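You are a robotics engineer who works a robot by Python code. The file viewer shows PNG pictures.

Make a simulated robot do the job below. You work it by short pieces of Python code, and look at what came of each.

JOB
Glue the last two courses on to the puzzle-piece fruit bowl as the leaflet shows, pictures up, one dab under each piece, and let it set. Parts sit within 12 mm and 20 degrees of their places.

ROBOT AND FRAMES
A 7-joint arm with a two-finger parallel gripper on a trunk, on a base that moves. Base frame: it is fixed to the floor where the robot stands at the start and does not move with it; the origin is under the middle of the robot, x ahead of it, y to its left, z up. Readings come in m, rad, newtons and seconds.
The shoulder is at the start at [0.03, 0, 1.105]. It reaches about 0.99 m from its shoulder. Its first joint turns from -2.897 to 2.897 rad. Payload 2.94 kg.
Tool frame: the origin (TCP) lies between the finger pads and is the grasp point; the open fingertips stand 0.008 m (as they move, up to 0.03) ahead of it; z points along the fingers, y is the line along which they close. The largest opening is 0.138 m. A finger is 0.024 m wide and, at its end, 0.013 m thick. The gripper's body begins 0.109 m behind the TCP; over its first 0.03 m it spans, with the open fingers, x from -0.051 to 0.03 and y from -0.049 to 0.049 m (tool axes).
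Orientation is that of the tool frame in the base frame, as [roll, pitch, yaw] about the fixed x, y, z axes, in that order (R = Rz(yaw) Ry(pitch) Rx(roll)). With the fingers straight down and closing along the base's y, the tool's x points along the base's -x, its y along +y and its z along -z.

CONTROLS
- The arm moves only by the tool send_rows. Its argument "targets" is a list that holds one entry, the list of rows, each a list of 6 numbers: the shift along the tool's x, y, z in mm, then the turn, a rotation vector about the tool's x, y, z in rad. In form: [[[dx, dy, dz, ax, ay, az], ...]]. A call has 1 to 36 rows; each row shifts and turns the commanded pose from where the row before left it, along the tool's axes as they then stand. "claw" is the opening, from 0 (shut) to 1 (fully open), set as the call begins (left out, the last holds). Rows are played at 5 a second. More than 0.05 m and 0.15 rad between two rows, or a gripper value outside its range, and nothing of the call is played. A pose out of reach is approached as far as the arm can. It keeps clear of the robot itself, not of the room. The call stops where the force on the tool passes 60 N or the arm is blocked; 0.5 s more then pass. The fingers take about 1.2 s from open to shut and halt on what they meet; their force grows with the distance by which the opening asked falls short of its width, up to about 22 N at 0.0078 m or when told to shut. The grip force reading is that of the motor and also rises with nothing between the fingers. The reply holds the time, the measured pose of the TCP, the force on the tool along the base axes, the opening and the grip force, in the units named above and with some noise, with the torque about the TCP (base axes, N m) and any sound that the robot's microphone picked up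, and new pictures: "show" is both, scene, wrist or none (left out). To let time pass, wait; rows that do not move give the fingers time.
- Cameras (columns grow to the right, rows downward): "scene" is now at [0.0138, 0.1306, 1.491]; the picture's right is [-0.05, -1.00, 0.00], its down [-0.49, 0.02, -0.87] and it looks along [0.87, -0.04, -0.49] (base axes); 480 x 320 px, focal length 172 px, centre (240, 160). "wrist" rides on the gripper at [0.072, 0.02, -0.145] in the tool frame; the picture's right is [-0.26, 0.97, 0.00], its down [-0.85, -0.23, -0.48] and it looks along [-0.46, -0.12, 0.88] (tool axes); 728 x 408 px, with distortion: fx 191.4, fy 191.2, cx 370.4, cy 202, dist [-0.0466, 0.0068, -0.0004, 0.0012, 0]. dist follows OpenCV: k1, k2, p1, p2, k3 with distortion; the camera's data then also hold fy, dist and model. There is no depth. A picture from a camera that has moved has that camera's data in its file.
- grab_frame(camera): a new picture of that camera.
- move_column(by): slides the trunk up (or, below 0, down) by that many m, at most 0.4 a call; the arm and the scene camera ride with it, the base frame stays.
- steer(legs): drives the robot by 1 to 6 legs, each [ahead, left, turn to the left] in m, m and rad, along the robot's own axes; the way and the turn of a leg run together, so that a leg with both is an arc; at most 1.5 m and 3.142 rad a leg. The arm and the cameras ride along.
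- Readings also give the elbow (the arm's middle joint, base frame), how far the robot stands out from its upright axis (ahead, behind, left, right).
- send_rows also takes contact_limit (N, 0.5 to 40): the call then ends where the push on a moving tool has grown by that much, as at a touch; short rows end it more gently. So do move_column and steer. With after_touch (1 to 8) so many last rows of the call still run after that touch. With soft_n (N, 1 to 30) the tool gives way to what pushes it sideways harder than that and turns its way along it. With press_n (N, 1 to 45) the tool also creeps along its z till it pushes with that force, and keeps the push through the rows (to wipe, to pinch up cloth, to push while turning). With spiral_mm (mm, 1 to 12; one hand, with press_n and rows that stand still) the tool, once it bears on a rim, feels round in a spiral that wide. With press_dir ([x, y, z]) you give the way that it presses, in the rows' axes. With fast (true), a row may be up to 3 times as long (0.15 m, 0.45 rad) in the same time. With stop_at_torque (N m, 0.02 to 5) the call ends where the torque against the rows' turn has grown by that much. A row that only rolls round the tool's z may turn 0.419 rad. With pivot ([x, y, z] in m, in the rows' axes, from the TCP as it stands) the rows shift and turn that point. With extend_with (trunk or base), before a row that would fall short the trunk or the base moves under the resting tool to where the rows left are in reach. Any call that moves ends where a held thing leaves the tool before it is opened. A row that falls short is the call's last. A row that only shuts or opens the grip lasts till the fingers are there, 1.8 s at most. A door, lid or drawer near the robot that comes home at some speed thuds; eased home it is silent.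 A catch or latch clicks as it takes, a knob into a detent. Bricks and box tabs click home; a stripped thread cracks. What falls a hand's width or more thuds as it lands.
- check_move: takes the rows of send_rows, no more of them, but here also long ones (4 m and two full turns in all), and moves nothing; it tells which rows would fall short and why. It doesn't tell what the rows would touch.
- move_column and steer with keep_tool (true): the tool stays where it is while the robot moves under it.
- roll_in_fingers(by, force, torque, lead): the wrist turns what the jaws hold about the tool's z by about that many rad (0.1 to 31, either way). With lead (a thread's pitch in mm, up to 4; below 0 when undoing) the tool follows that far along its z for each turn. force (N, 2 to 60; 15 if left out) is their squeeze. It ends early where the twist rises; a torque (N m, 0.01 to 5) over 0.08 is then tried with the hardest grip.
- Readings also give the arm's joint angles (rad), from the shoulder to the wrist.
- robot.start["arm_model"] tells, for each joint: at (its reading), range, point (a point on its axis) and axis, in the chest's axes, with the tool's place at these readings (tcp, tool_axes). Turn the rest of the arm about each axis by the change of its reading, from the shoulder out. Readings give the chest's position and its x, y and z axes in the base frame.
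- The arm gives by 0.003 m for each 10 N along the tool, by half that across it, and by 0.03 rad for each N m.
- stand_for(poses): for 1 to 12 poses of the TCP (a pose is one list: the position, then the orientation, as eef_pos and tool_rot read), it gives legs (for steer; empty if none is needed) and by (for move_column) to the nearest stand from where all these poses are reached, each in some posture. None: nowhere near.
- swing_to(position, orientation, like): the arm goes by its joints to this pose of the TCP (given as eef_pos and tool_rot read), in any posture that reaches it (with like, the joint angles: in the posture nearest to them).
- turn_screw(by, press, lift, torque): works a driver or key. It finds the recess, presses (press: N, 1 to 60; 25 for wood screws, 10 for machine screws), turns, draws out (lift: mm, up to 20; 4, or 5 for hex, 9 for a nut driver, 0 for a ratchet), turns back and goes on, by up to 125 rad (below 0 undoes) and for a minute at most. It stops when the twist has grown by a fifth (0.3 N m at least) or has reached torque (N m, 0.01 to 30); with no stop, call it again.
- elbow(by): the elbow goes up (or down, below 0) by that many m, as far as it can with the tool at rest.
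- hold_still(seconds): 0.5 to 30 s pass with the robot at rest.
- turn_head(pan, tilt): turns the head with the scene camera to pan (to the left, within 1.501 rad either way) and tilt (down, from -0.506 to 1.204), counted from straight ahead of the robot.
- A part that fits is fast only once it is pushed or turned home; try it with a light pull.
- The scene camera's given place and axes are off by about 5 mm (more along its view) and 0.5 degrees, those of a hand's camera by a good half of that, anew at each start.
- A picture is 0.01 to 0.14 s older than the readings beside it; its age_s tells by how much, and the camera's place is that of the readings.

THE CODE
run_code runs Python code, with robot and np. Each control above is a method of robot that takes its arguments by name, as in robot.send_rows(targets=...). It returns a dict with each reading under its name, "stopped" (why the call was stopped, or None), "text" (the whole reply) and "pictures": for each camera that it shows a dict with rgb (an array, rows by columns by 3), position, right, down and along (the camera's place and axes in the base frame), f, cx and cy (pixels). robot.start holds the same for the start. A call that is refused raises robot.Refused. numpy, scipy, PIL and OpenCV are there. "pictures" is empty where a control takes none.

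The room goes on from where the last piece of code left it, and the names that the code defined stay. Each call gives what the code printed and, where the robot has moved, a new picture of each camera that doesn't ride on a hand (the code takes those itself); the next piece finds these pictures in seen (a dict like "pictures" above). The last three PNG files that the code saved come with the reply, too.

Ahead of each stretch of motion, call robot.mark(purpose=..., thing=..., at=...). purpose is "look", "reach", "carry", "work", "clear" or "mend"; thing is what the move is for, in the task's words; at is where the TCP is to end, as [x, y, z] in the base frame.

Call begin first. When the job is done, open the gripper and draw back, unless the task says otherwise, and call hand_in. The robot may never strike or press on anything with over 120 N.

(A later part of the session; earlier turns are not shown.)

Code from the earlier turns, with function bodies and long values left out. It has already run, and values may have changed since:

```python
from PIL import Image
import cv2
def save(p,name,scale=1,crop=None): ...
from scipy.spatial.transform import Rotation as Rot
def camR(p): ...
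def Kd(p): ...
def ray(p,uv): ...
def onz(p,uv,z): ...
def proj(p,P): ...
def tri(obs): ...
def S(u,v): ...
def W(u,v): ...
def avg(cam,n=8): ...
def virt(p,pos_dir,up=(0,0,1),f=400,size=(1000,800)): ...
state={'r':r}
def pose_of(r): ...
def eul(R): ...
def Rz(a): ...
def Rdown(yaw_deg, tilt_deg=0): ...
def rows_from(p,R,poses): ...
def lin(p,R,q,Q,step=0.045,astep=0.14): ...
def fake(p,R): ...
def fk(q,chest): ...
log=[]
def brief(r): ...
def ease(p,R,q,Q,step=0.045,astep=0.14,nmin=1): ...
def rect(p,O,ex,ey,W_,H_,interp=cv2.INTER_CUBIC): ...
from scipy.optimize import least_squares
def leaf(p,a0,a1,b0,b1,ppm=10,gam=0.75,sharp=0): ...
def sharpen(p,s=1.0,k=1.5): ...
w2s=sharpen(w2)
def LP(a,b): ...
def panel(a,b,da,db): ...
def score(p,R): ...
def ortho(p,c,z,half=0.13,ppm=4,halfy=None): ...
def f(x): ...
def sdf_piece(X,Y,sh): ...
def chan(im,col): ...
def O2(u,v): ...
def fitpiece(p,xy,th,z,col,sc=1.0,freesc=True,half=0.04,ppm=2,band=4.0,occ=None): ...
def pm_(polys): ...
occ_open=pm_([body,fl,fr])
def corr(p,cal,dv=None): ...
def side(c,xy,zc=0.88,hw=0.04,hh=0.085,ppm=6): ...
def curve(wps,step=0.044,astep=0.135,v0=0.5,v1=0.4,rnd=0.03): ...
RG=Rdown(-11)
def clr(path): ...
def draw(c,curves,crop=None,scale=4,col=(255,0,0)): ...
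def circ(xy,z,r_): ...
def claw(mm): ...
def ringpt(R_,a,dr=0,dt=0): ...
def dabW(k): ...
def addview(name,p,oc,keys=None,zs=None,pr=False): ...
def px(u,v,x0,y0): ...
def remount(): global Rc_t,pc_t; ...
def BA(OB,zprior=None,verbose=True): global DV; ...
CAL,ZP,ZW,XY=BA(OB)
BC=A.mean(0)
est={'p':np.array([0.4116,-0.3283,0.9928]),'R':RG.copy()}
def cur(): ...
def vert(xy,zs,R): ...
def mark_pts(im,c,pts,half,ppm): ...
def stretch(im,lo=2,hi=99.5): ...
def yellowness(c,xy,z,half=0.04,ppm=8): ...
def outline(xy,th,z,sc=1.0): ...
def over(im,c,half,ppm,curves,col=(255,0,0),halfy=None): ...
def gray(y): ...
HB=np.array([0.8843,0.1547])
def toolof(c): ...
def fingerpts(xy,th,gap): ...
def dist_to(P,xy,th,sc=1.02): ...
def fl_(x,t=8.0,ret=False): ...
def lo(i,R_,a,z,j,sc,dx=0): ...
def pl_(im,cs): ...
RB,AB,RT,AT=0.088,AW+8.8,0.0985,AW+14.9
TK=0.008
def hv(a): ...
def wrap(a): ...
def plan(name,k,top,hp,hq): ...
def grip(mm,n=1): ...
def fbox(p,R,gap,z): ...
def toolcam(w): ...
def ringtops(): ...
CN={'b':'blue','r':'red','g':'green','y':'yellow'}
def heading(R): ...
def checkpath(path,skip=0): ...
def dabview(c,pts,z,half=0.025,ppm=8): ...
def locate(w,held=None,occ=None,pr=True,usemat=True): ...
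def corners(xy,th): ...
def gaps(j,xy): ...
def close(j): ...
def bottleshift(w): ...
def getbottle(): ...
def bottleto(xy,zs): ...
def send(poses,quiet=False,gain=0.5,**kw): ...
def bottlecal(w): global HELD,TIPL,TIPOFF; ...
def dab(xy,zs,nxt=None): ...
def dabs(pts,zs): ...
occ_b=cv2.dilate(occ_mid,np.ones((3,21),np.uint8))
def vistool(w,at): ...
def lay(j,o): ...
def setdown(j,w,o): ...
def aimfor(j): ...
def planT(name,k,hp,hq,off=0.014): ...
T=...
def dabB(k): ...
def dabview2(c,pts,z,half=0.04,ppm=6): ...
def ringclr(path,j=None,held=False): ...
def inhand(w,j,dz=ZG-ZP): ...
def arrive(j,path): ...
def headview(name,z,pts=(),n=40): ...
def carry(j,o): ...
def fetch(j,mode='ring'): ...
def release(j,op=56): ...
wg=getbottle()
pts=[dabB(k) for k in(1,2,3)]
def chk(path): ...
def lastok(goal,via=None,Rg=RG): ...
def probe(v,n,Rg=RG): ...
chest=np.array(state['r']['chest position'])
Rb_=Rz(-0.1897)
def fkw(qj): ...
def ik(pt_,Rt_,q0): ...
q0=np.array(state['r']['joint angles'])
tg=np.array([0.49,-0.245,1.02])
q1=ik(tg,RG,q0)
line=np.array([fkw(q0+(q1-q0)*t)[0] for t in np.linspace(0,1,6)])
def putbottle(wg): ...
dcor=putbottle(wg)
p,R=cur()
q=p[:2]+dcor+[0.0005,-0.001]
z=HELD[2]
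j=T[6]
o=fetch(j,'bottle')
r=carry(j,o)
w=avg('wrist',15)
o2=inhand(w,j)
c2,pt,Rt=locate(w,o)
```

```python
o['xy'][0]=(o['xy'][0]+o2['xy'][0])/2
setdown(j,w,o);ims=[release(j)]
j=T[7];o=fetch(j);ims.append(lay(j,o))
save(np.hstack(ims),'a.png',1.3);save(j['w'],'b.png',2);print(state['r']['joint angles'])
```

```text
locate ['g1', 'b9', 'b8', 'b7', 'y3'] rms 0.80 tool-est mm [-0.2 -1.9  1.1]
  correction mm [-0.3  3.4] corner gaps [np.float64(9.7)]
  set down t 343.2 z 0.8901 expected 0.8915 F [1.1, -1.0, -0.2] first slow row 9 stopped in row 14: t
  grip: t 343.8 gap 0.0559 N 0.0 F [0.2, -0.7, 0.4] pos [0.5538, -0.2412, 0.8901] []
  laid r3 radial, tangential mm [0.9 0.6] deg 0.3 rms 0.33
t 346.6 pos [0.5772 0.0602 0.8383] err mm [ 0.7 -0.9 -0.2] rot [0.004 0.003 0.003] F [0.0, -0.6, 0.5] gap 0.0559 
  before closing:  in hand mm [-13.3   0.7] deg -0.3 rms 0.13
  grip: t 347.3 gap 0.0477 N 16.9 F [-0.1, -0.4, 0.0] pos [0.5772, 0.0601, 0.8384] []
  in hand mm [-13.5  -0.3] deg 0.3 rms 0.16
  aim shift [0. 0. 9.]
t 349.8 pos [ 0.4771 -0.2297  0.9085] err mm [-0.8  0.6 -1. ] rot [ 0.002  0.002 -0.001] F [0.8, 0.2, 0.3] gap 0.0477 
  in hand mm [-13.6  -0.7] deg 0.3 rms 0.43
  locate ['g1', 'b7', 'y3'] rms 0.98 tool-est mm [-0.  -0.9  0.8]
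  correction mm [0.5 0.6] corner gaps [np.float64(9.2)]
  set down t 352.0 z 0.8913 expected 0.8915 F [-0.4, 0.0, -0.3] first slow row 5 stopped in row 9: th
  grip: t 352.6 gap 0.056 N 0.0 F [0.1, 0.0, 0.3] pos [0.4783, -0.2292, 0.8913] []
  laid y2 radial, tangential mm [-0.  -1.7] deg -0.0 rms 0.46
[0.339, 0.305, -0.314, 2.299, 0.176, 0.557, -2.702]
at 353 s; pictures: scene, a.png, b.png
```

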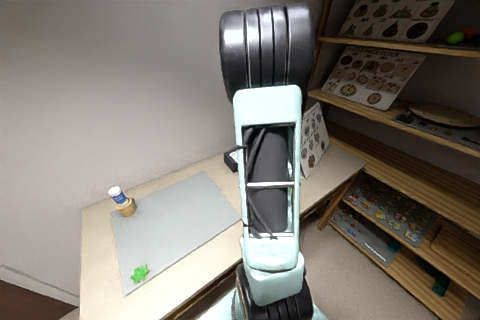

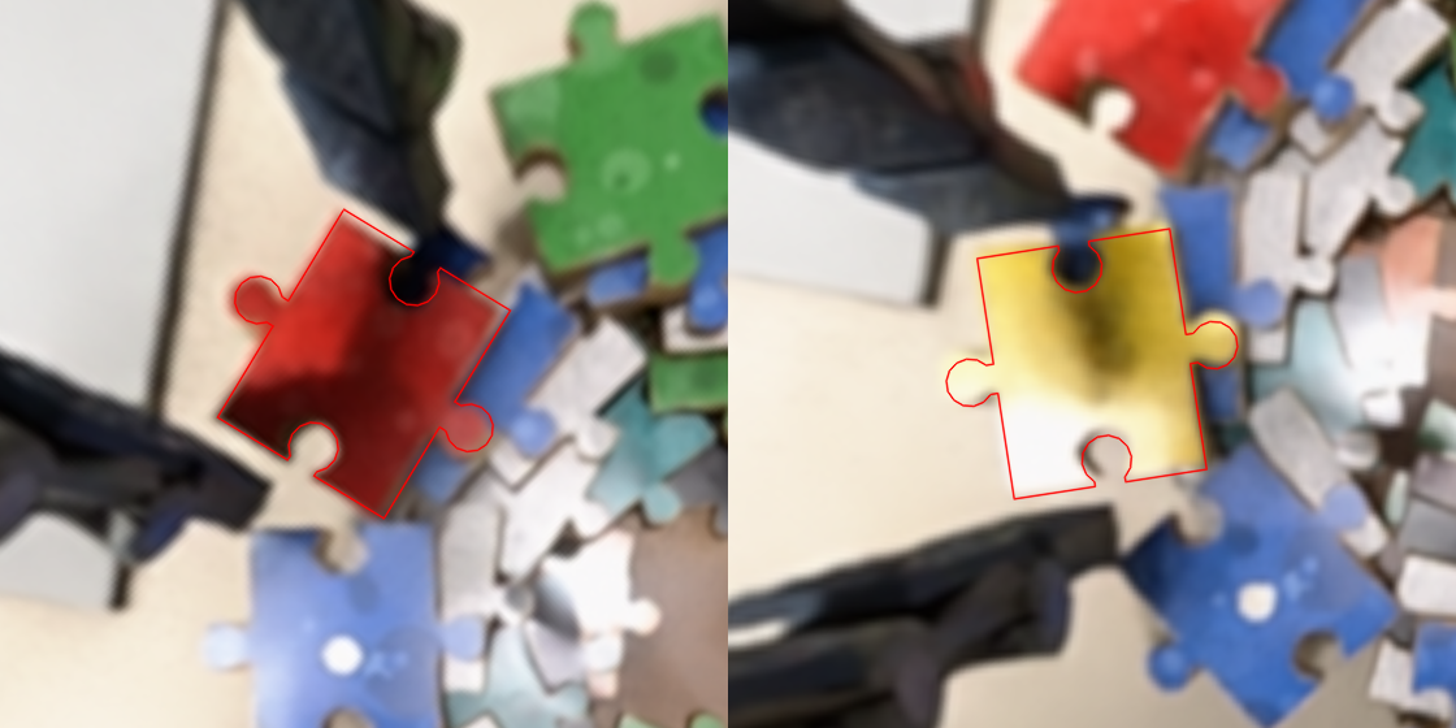

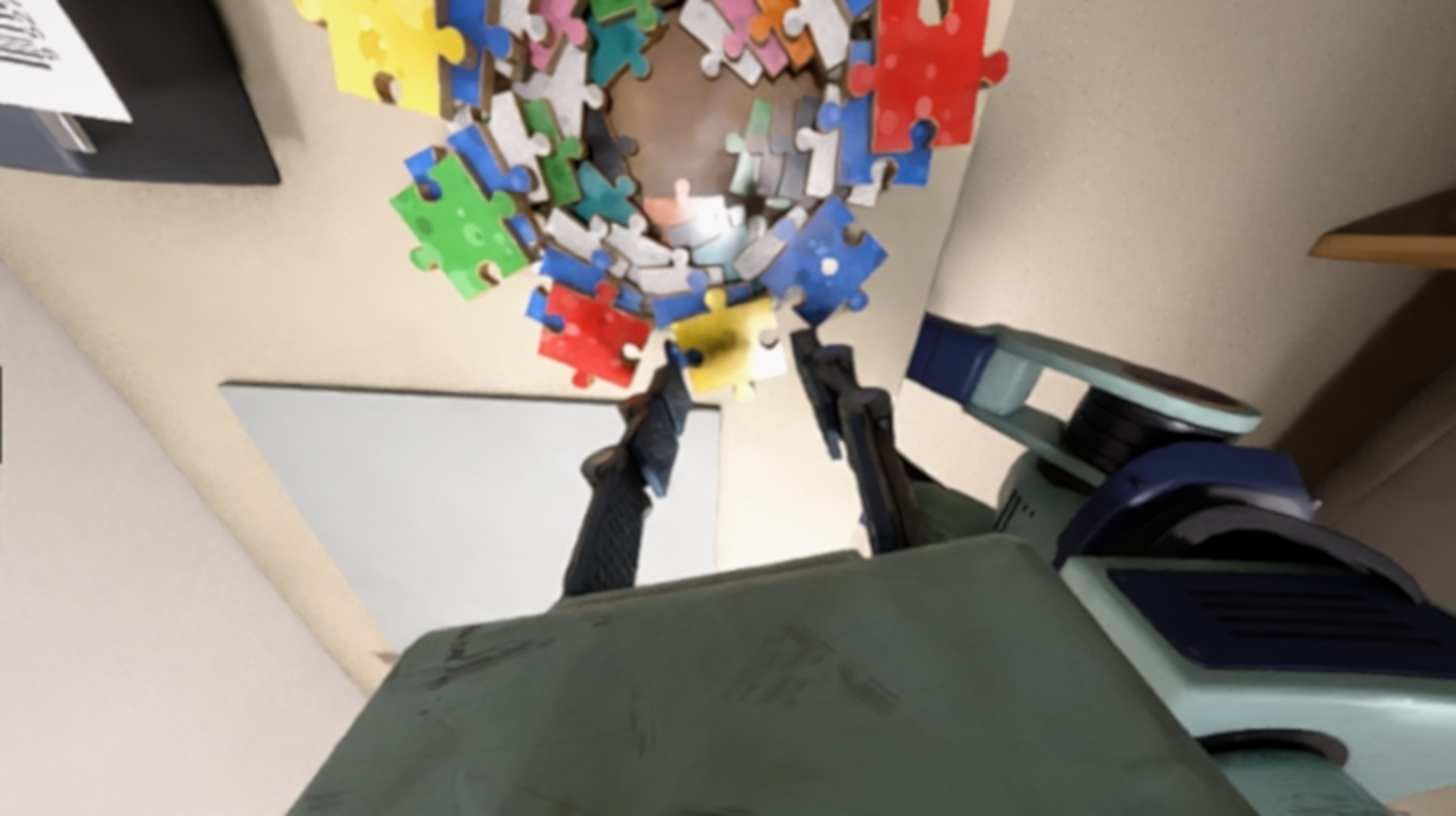

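```python
j=T[8];o=fetch(j);im=lay(j,o);save(im,'a.png',1.3);save(j['w'],'b.png',2);print(state['r']['text'])
```

```text
t 356.0 pos [0.594  0.206  0.8389] err mm [0.9 1.2 0.4] rot [-0.004 -0.     0.   ] F [0.4, -0.1, -0.1] gap 0.056 
  before closing:  in hand mm [13.3  0.5] deg 0.9 rms 0.14
  grip: t 356.5 gap 0.0475 N 13.2 F [1.3, -0.5, 0.1] pos [0.5933, 0.205, 0.8394] []
  in hand mm [13.2 -0.3] deg 0.5 rms 0.12
  aim shift [0. 0. 9.]
t 360.5 pos [ 0.4109 -0.2671  0.9079] err mm [-0.1  0.2 -1.6] rot [ 0.002 -0.002  0.002] F [-0.4, -0.1, 0.1] gap 0.0473 
  in hand mm [13.8 -0.4] deg -0.6 rms 0.23
  locate ['r3'] rms 0.42 tool-est mm [ 0.6 -0.1  0.4]
  correction mm [-0.8  0.2] corner gaps [np.float64(10.9), np.float64(9.2)]
  set down t 363.0 z 0.8911 expected 0.8915 F [0.4, 0.3, 1.1] first slow row 5 stopped in row 10: t
  grip: t 363.6 gap 0.056 N 0.0 F [-0.5, 0.5, -0.4] pos [0.4107, -0.2684, 0.891] []
  laid g3 radial, tangential mm [-1.3  1.1] deg -0.8 rms 0.30
time_s: 363.6
eef_pos: [0.4107, -0.2684, 0.891]
tool_rot: [3.142, 0.002, 2.422]
ft_force: [-0.5, 0.5, -0.4]
mean force: [-0.07, -0.05, 0.0]
moment: [-0.04, -0.01, 0.0]
finger_gap: 0.056
grip_force: 0.0
joint angles: [0.236, 0.339, -0.677, 2.332, 0.389, 0.578, -0.686]
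elbow: [0.363, -0.055, 1.4433]
joints allow a turn about the tool's z of: [4.363, -3.665]
trunk travel left (down, up): [-0.329, 0.125]
robot x, y, heading: [0.2104, 0.0289, -0.185]
stands out: [0.305, 0.283, 0.283, 0.31]
chest position: [0.2094, 0.0295, 1.1085]
chest axes: [[0.9821, -0.1886, 0.0], [0.1886, 0.9821, 0.0], [0.0, 0.0, 1.0]]
head pan, tilt: [-0.599, 0.7]
at 364 s; pictures: scene, a.png, b.png
```

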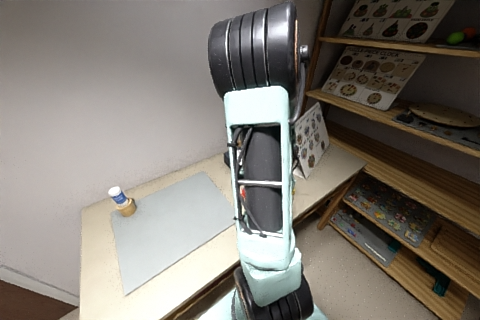

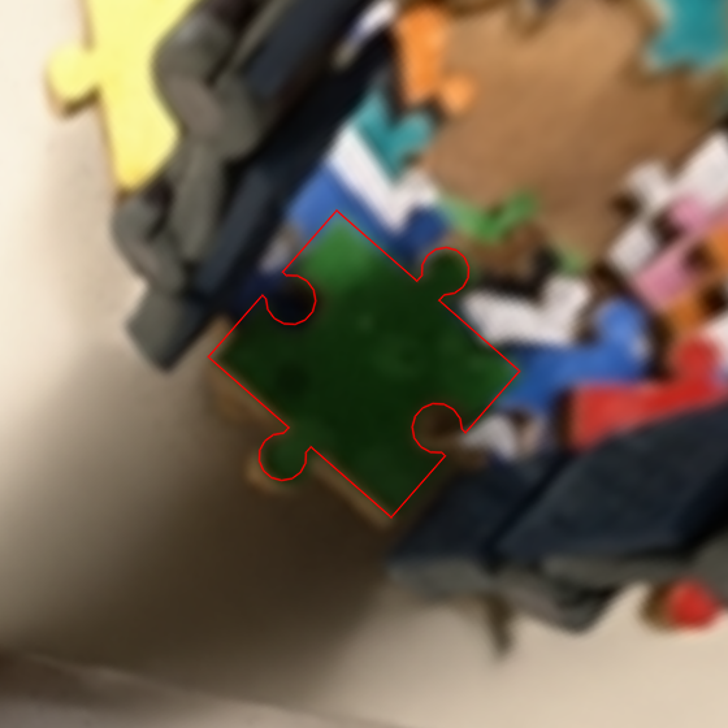

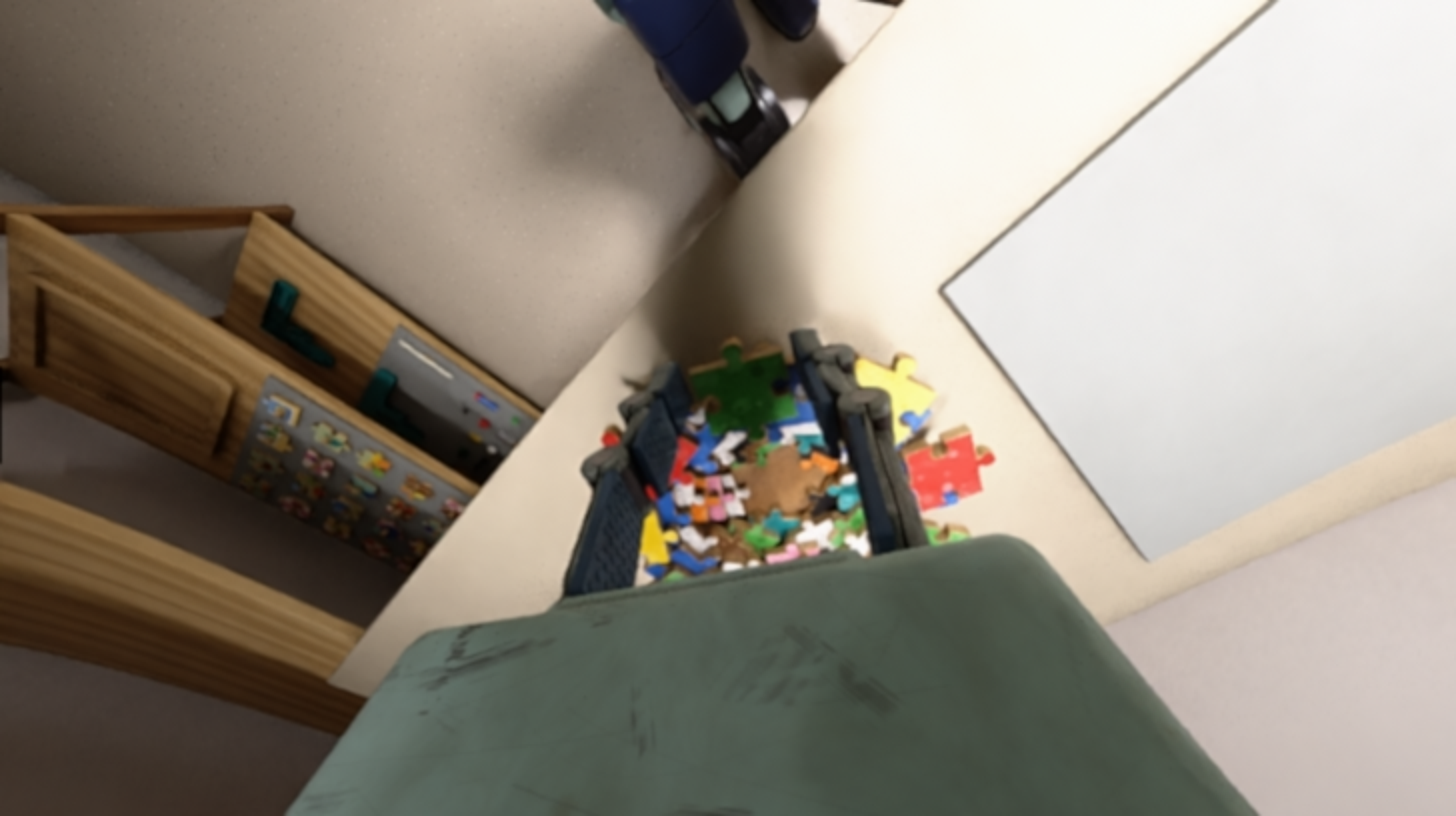

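```python
p,R=cur();pe=np.array([0.52,-0.345,1.02])
robot.mark(purpose='clear',thing='fruit bowl',at=pe.tolist())
path=[(p+[0,0,0.014],R),(p+[0,0,0.045],R)];checkpath(path);send(path)
path=curve([cur(),(pe,RG)],v0=0.7);checkpath(path);r=send(path,claw=1.0)
def survey(name):
    w=avg('wrist',20);c2,pt,Rt=locate(w,occ=occ_open,usemat=False);res={}
    for j_ in T:
        tg_=ringpt(RT,j_['ang']);o=fitpiece(c2,tg_,np.radians(j_['ang']),ZW+2*TK,j_['col'],sc=1.035,freesc=True,occ=occ_open)
        print(j_['k'],CN[j_['col']],'off mm',((o['xy']-tg_)@Rz(np.radians(j_['ang']))[:2,:2]*1000).round(1),'deg %.1f size %.2f rms %.2f'%(np.degrees(o['th'])-j_['ang'],o['sc'],o['rms']))
    im=ortho(sharpen(c2,1,0.8),BC,ZW+2*TK,0.14,3.5)
    save(over(im,BC,0.14,3.5,[outline(ringpt(RT,AT+40*k),np.radians(AT+40*k),0,1.04) for k in range(9)],col=(255,0,255)),name);return w,c2,im
wf,cf,imf=survey('a.png')
lf=leaf(w2s,0.66,0.85,0.005,0.295,10);lf=np.array(Image.fromarray(lf).rotate(-7,Image.BICUBIC,fillcolor=(235,235,235)).resize((760,760)))
save(np.hstack([lf,cv2.resize(imf,(760,760))]),'b.png');save(wf,'c.png',2)
```

```text
t 364.5 pos [ 0.411  -0.2673  0.9368] err mm [0.5 0.6 0.7] rot [ 0.    -0.002 -0.   ] F [0.6, -0.9, 0.5] gap 0.056 
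t 366.0 pos [ 0.5203 -0.3443  1.0194] err mm [ 0.3  0.7 -0.6] rot [-0.003  0.006 -0.002] F [0.2, 0.2, -0.7] gap 0.138 
  locate ['g1', 'r3', 'g3', 'r2', 'y1', 'g2', 'r1', 'y3'] rms 0.75 tool-est mm [ 0.3 -0.4  1. ]
4 red off mm [-1.3  1.4] deg 0.1 size 1.05 rms 0.27
5 yellow off mm [-0.1 -0.3] deg 0.8 size 1.05 rms 0.27
6 green off mm [-0.3 -1.3] deg 0.6 size 1.00 rms 0.22
7 red off mm [-1.7  0.3] deg -0.5 size 1.04 rms 0.36
8 yellow off mm [ 1.5 -0. ] deg -0.3 size 1.02 rms 0.27
0 green off mm [-0.4 -0.8] deg 1.7 size 0.99 rms 0.30
1 red off mm [0.1 1.1] deg 0.0 size 1.04 rms 0.42
2 yellow off mm [-0.3 -1.2] deg -0.3 size 1.06 rms 0.39
3 green off mm [-0.1  0.6] deg 0.4 size 1.01 rms 0.25
at 366 s; pictures: scene, a.png, b.png, c.png
```

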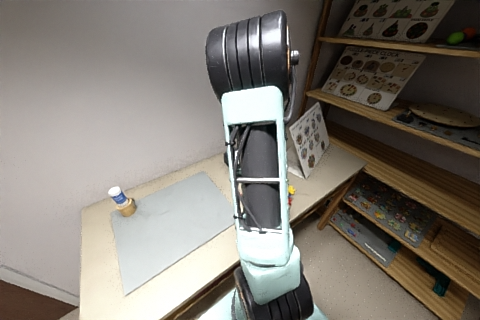

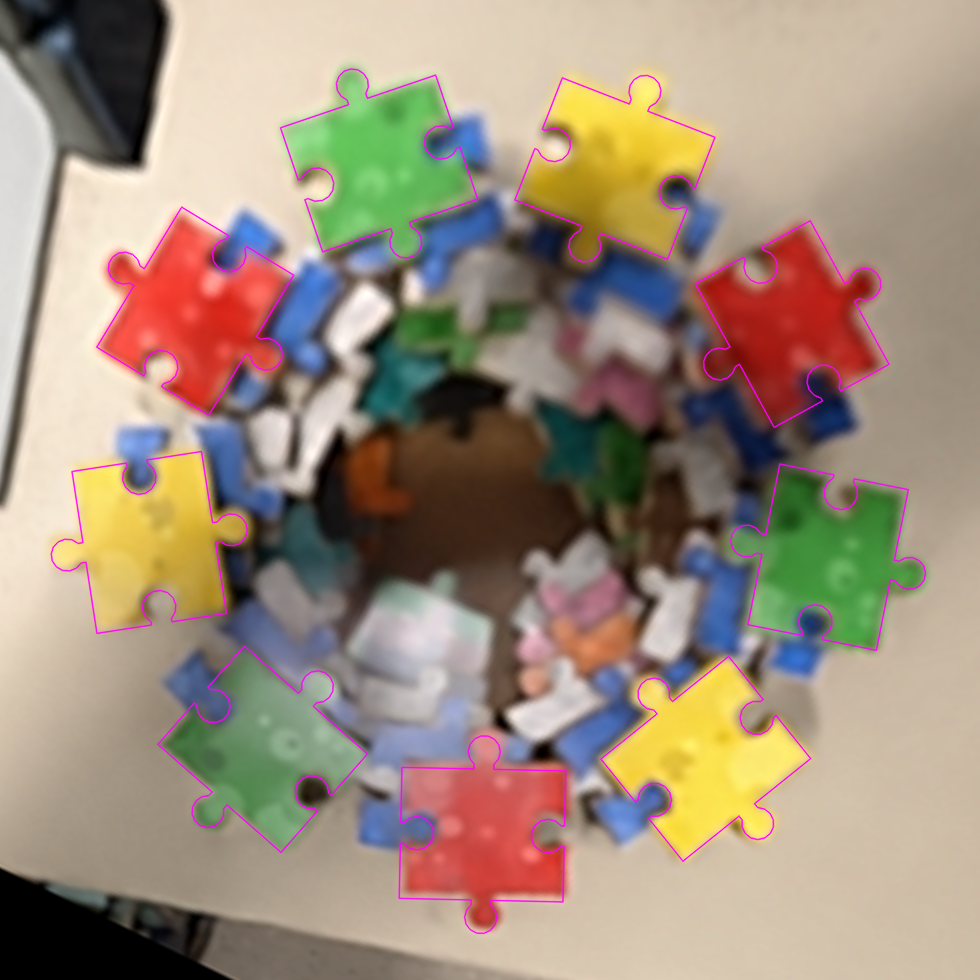

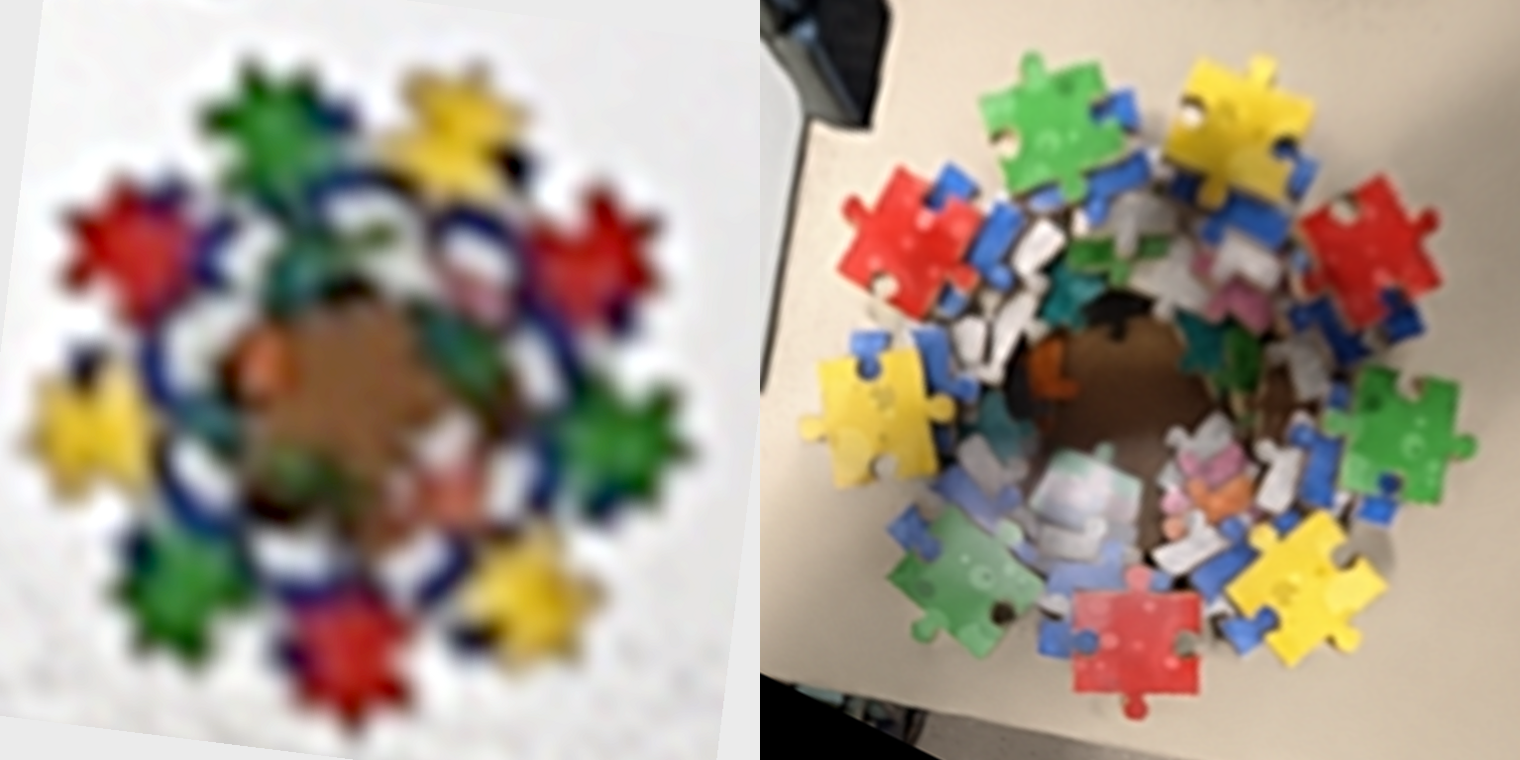

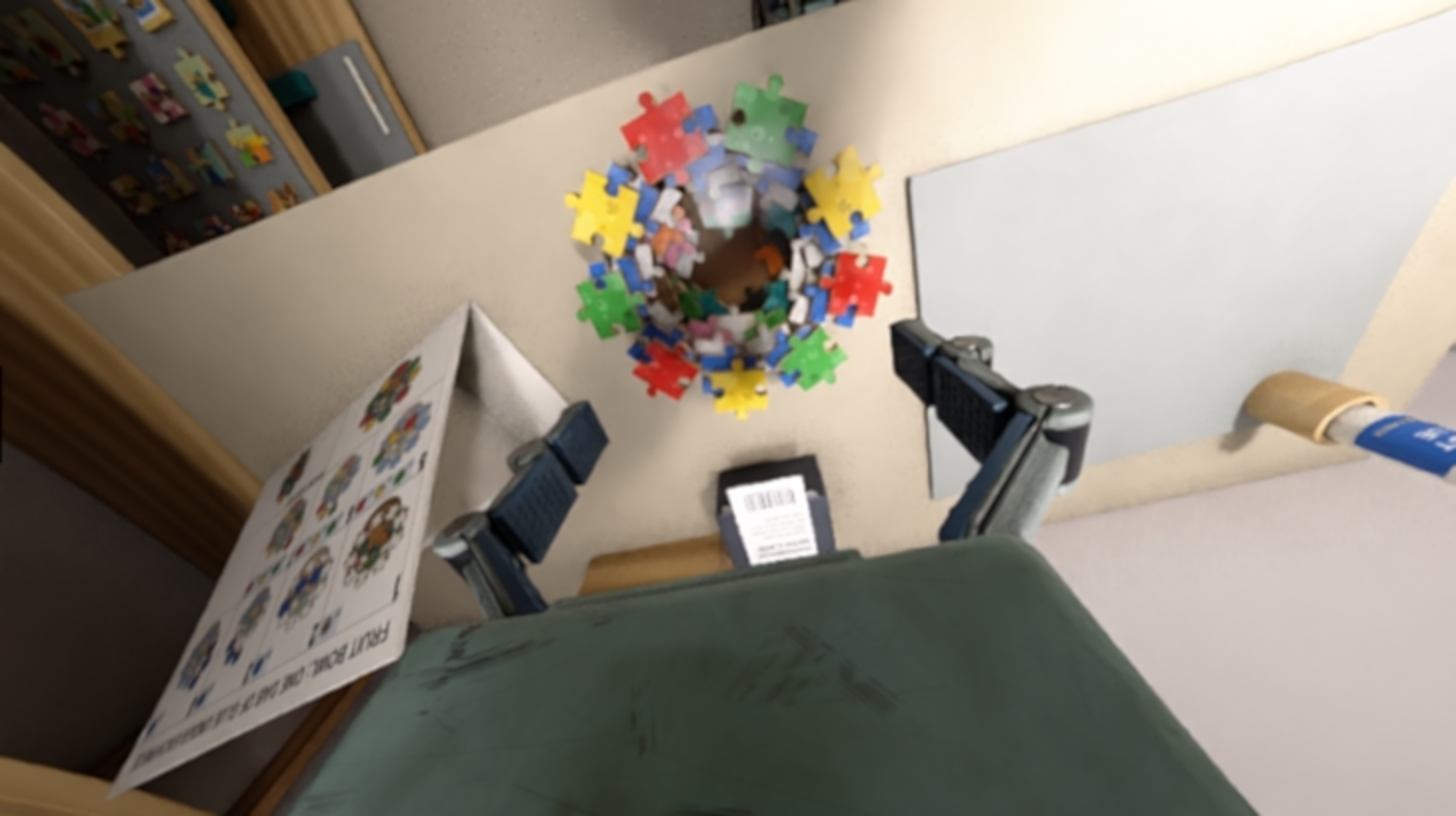

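```python
robot.mark(purpose='clear',thing='fruit bowl (letting the glue set)',at=pe.tolist())
for i in range(6):
    r=robot.hold_still(seconds=30);state['r']=r
print(r['text'])
wf2,cf2,imf2=survey('a.png');save(wf2,'c.png',2)
```

```text
time_s: 546.0
eef_pos: [0.5203, -0.3442, 1.0193]
tool_rot: [3.14, -0.004, 2.95]
ft_force: [-0.6, 0.6, 0.4]
mean force: [-0.03, -0.01, 0.0]
moment: [0.0, 0.0, -0.02]
finger_gap: 0.138
grip_force: 0.0
joint angles: [0.239, 0.372, -0.606, 1.782, 0.239, 1.065, -0.929]
elbow: [0.3759, -0.0575, 1.4362]
trunk travel left (down, up): [-0.329, 0.125]
robot x, y, heading: [0.2104, 0.0289, -0.185]
stands out: [0.427, 0.283, 0.283, 0.402]
chest position: [0.2094, 0.0295, 1.1085]
chest axes: [[0.9821, -0.1886, 0.0], [0.1886, 0.9821, 0.0], [0.0, 0.0, 1.0]]
head pan, tilt: [-0.599, 0.7]
  locate ['g1', 'r3', 'y2', 'g3', 'r2', 'y1', 'g2', 'r1', 'y3'] rms 0.79 tool-est mm [ 0.3 -0.1  1.8]
4 red off mm [-1.2  1.4] deg -0.0 size 1.05 rms 0.25
5 yellow off mm [ 0.1 -0.1] deg 0.7 size 1.06 rms 0.27
6 green off mm [-0.  -1.1] deg 0.8 size 1.00 rms 0.21
7 red off mm [-1.4  0.4] deg -0.4 size 1.05 rms 0.35
8 yellow off mm [2. 0.] deg -0.8 size 1.02 rms 0.27
0 green off mm [-0.1 -0.6] deg 1.0 size 0.97 rms 0.29
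1 red off mm [0.7 0.9] deg 0.1 size 1.05 rms 0.45
2 yellow off mm [ 0.1 -1.3] deg -0.4 size 1.06 rms 0.39
3 green off mm [0.3 0.4] deg 0.7 size 1.01 rms 0.26
at 546 s; pictures: scene, a.png, c.png
```

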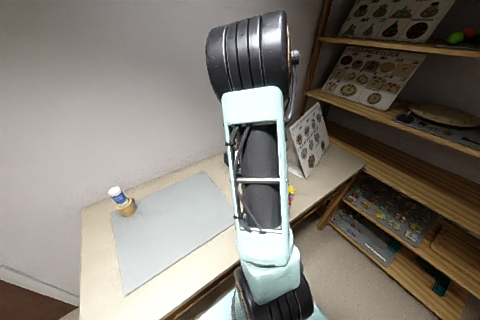

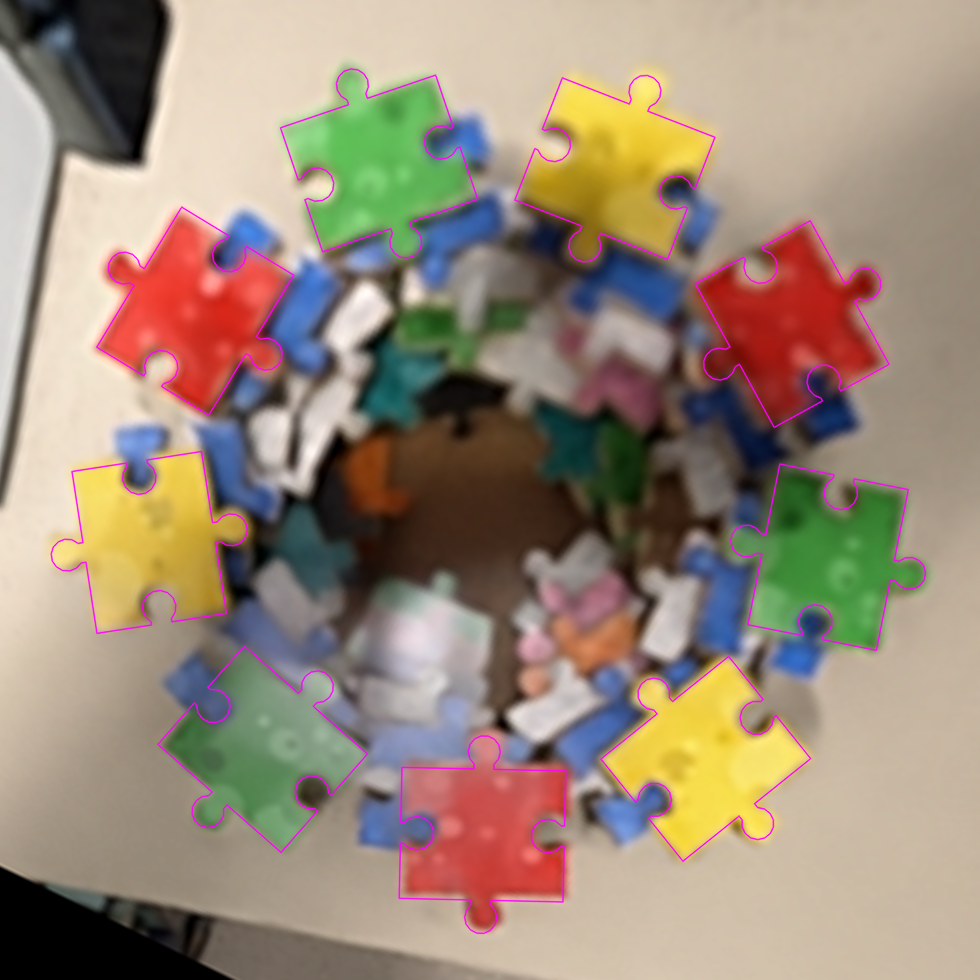

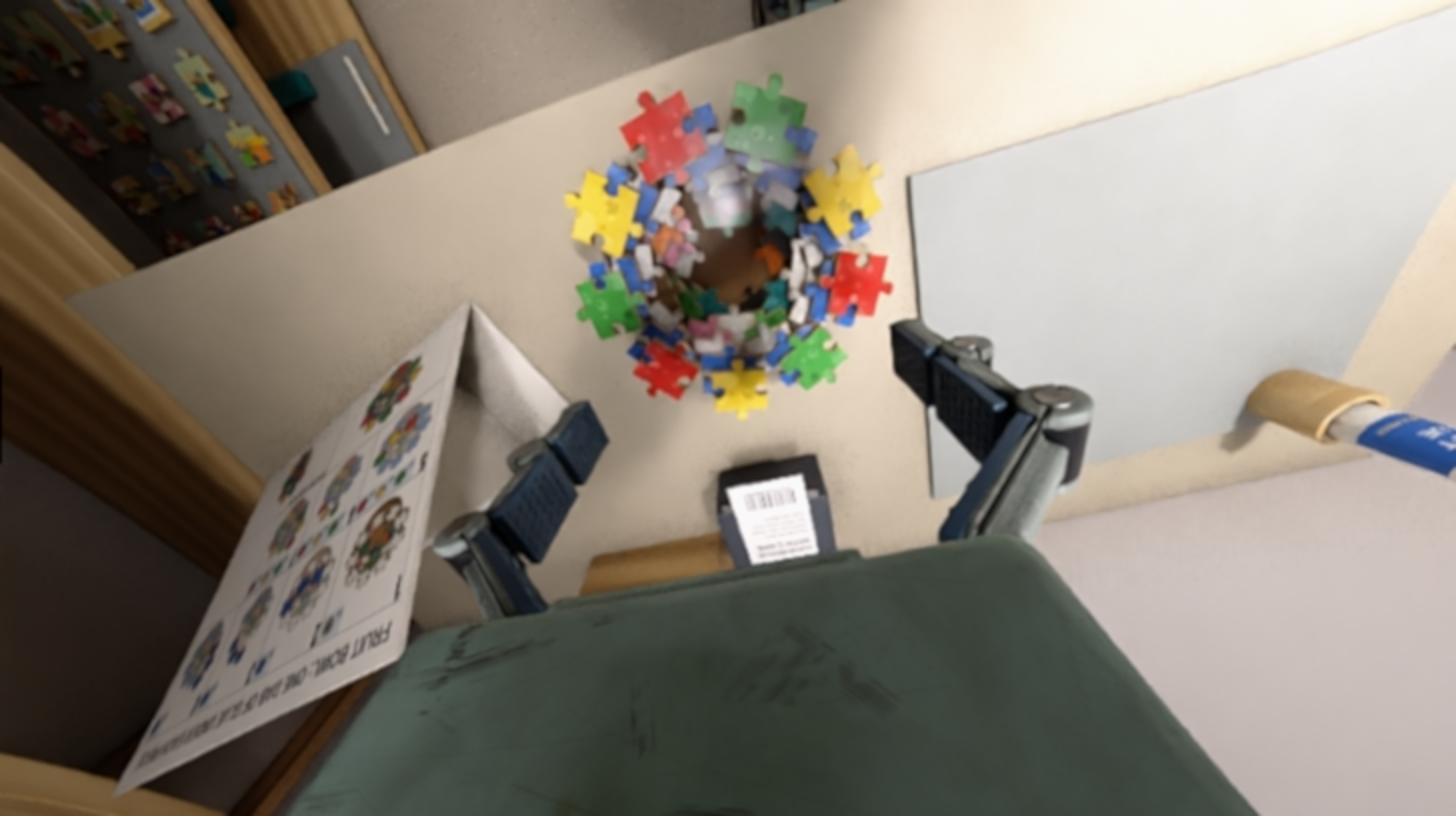

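Request:
hand_in()

```text
Handed in.
```

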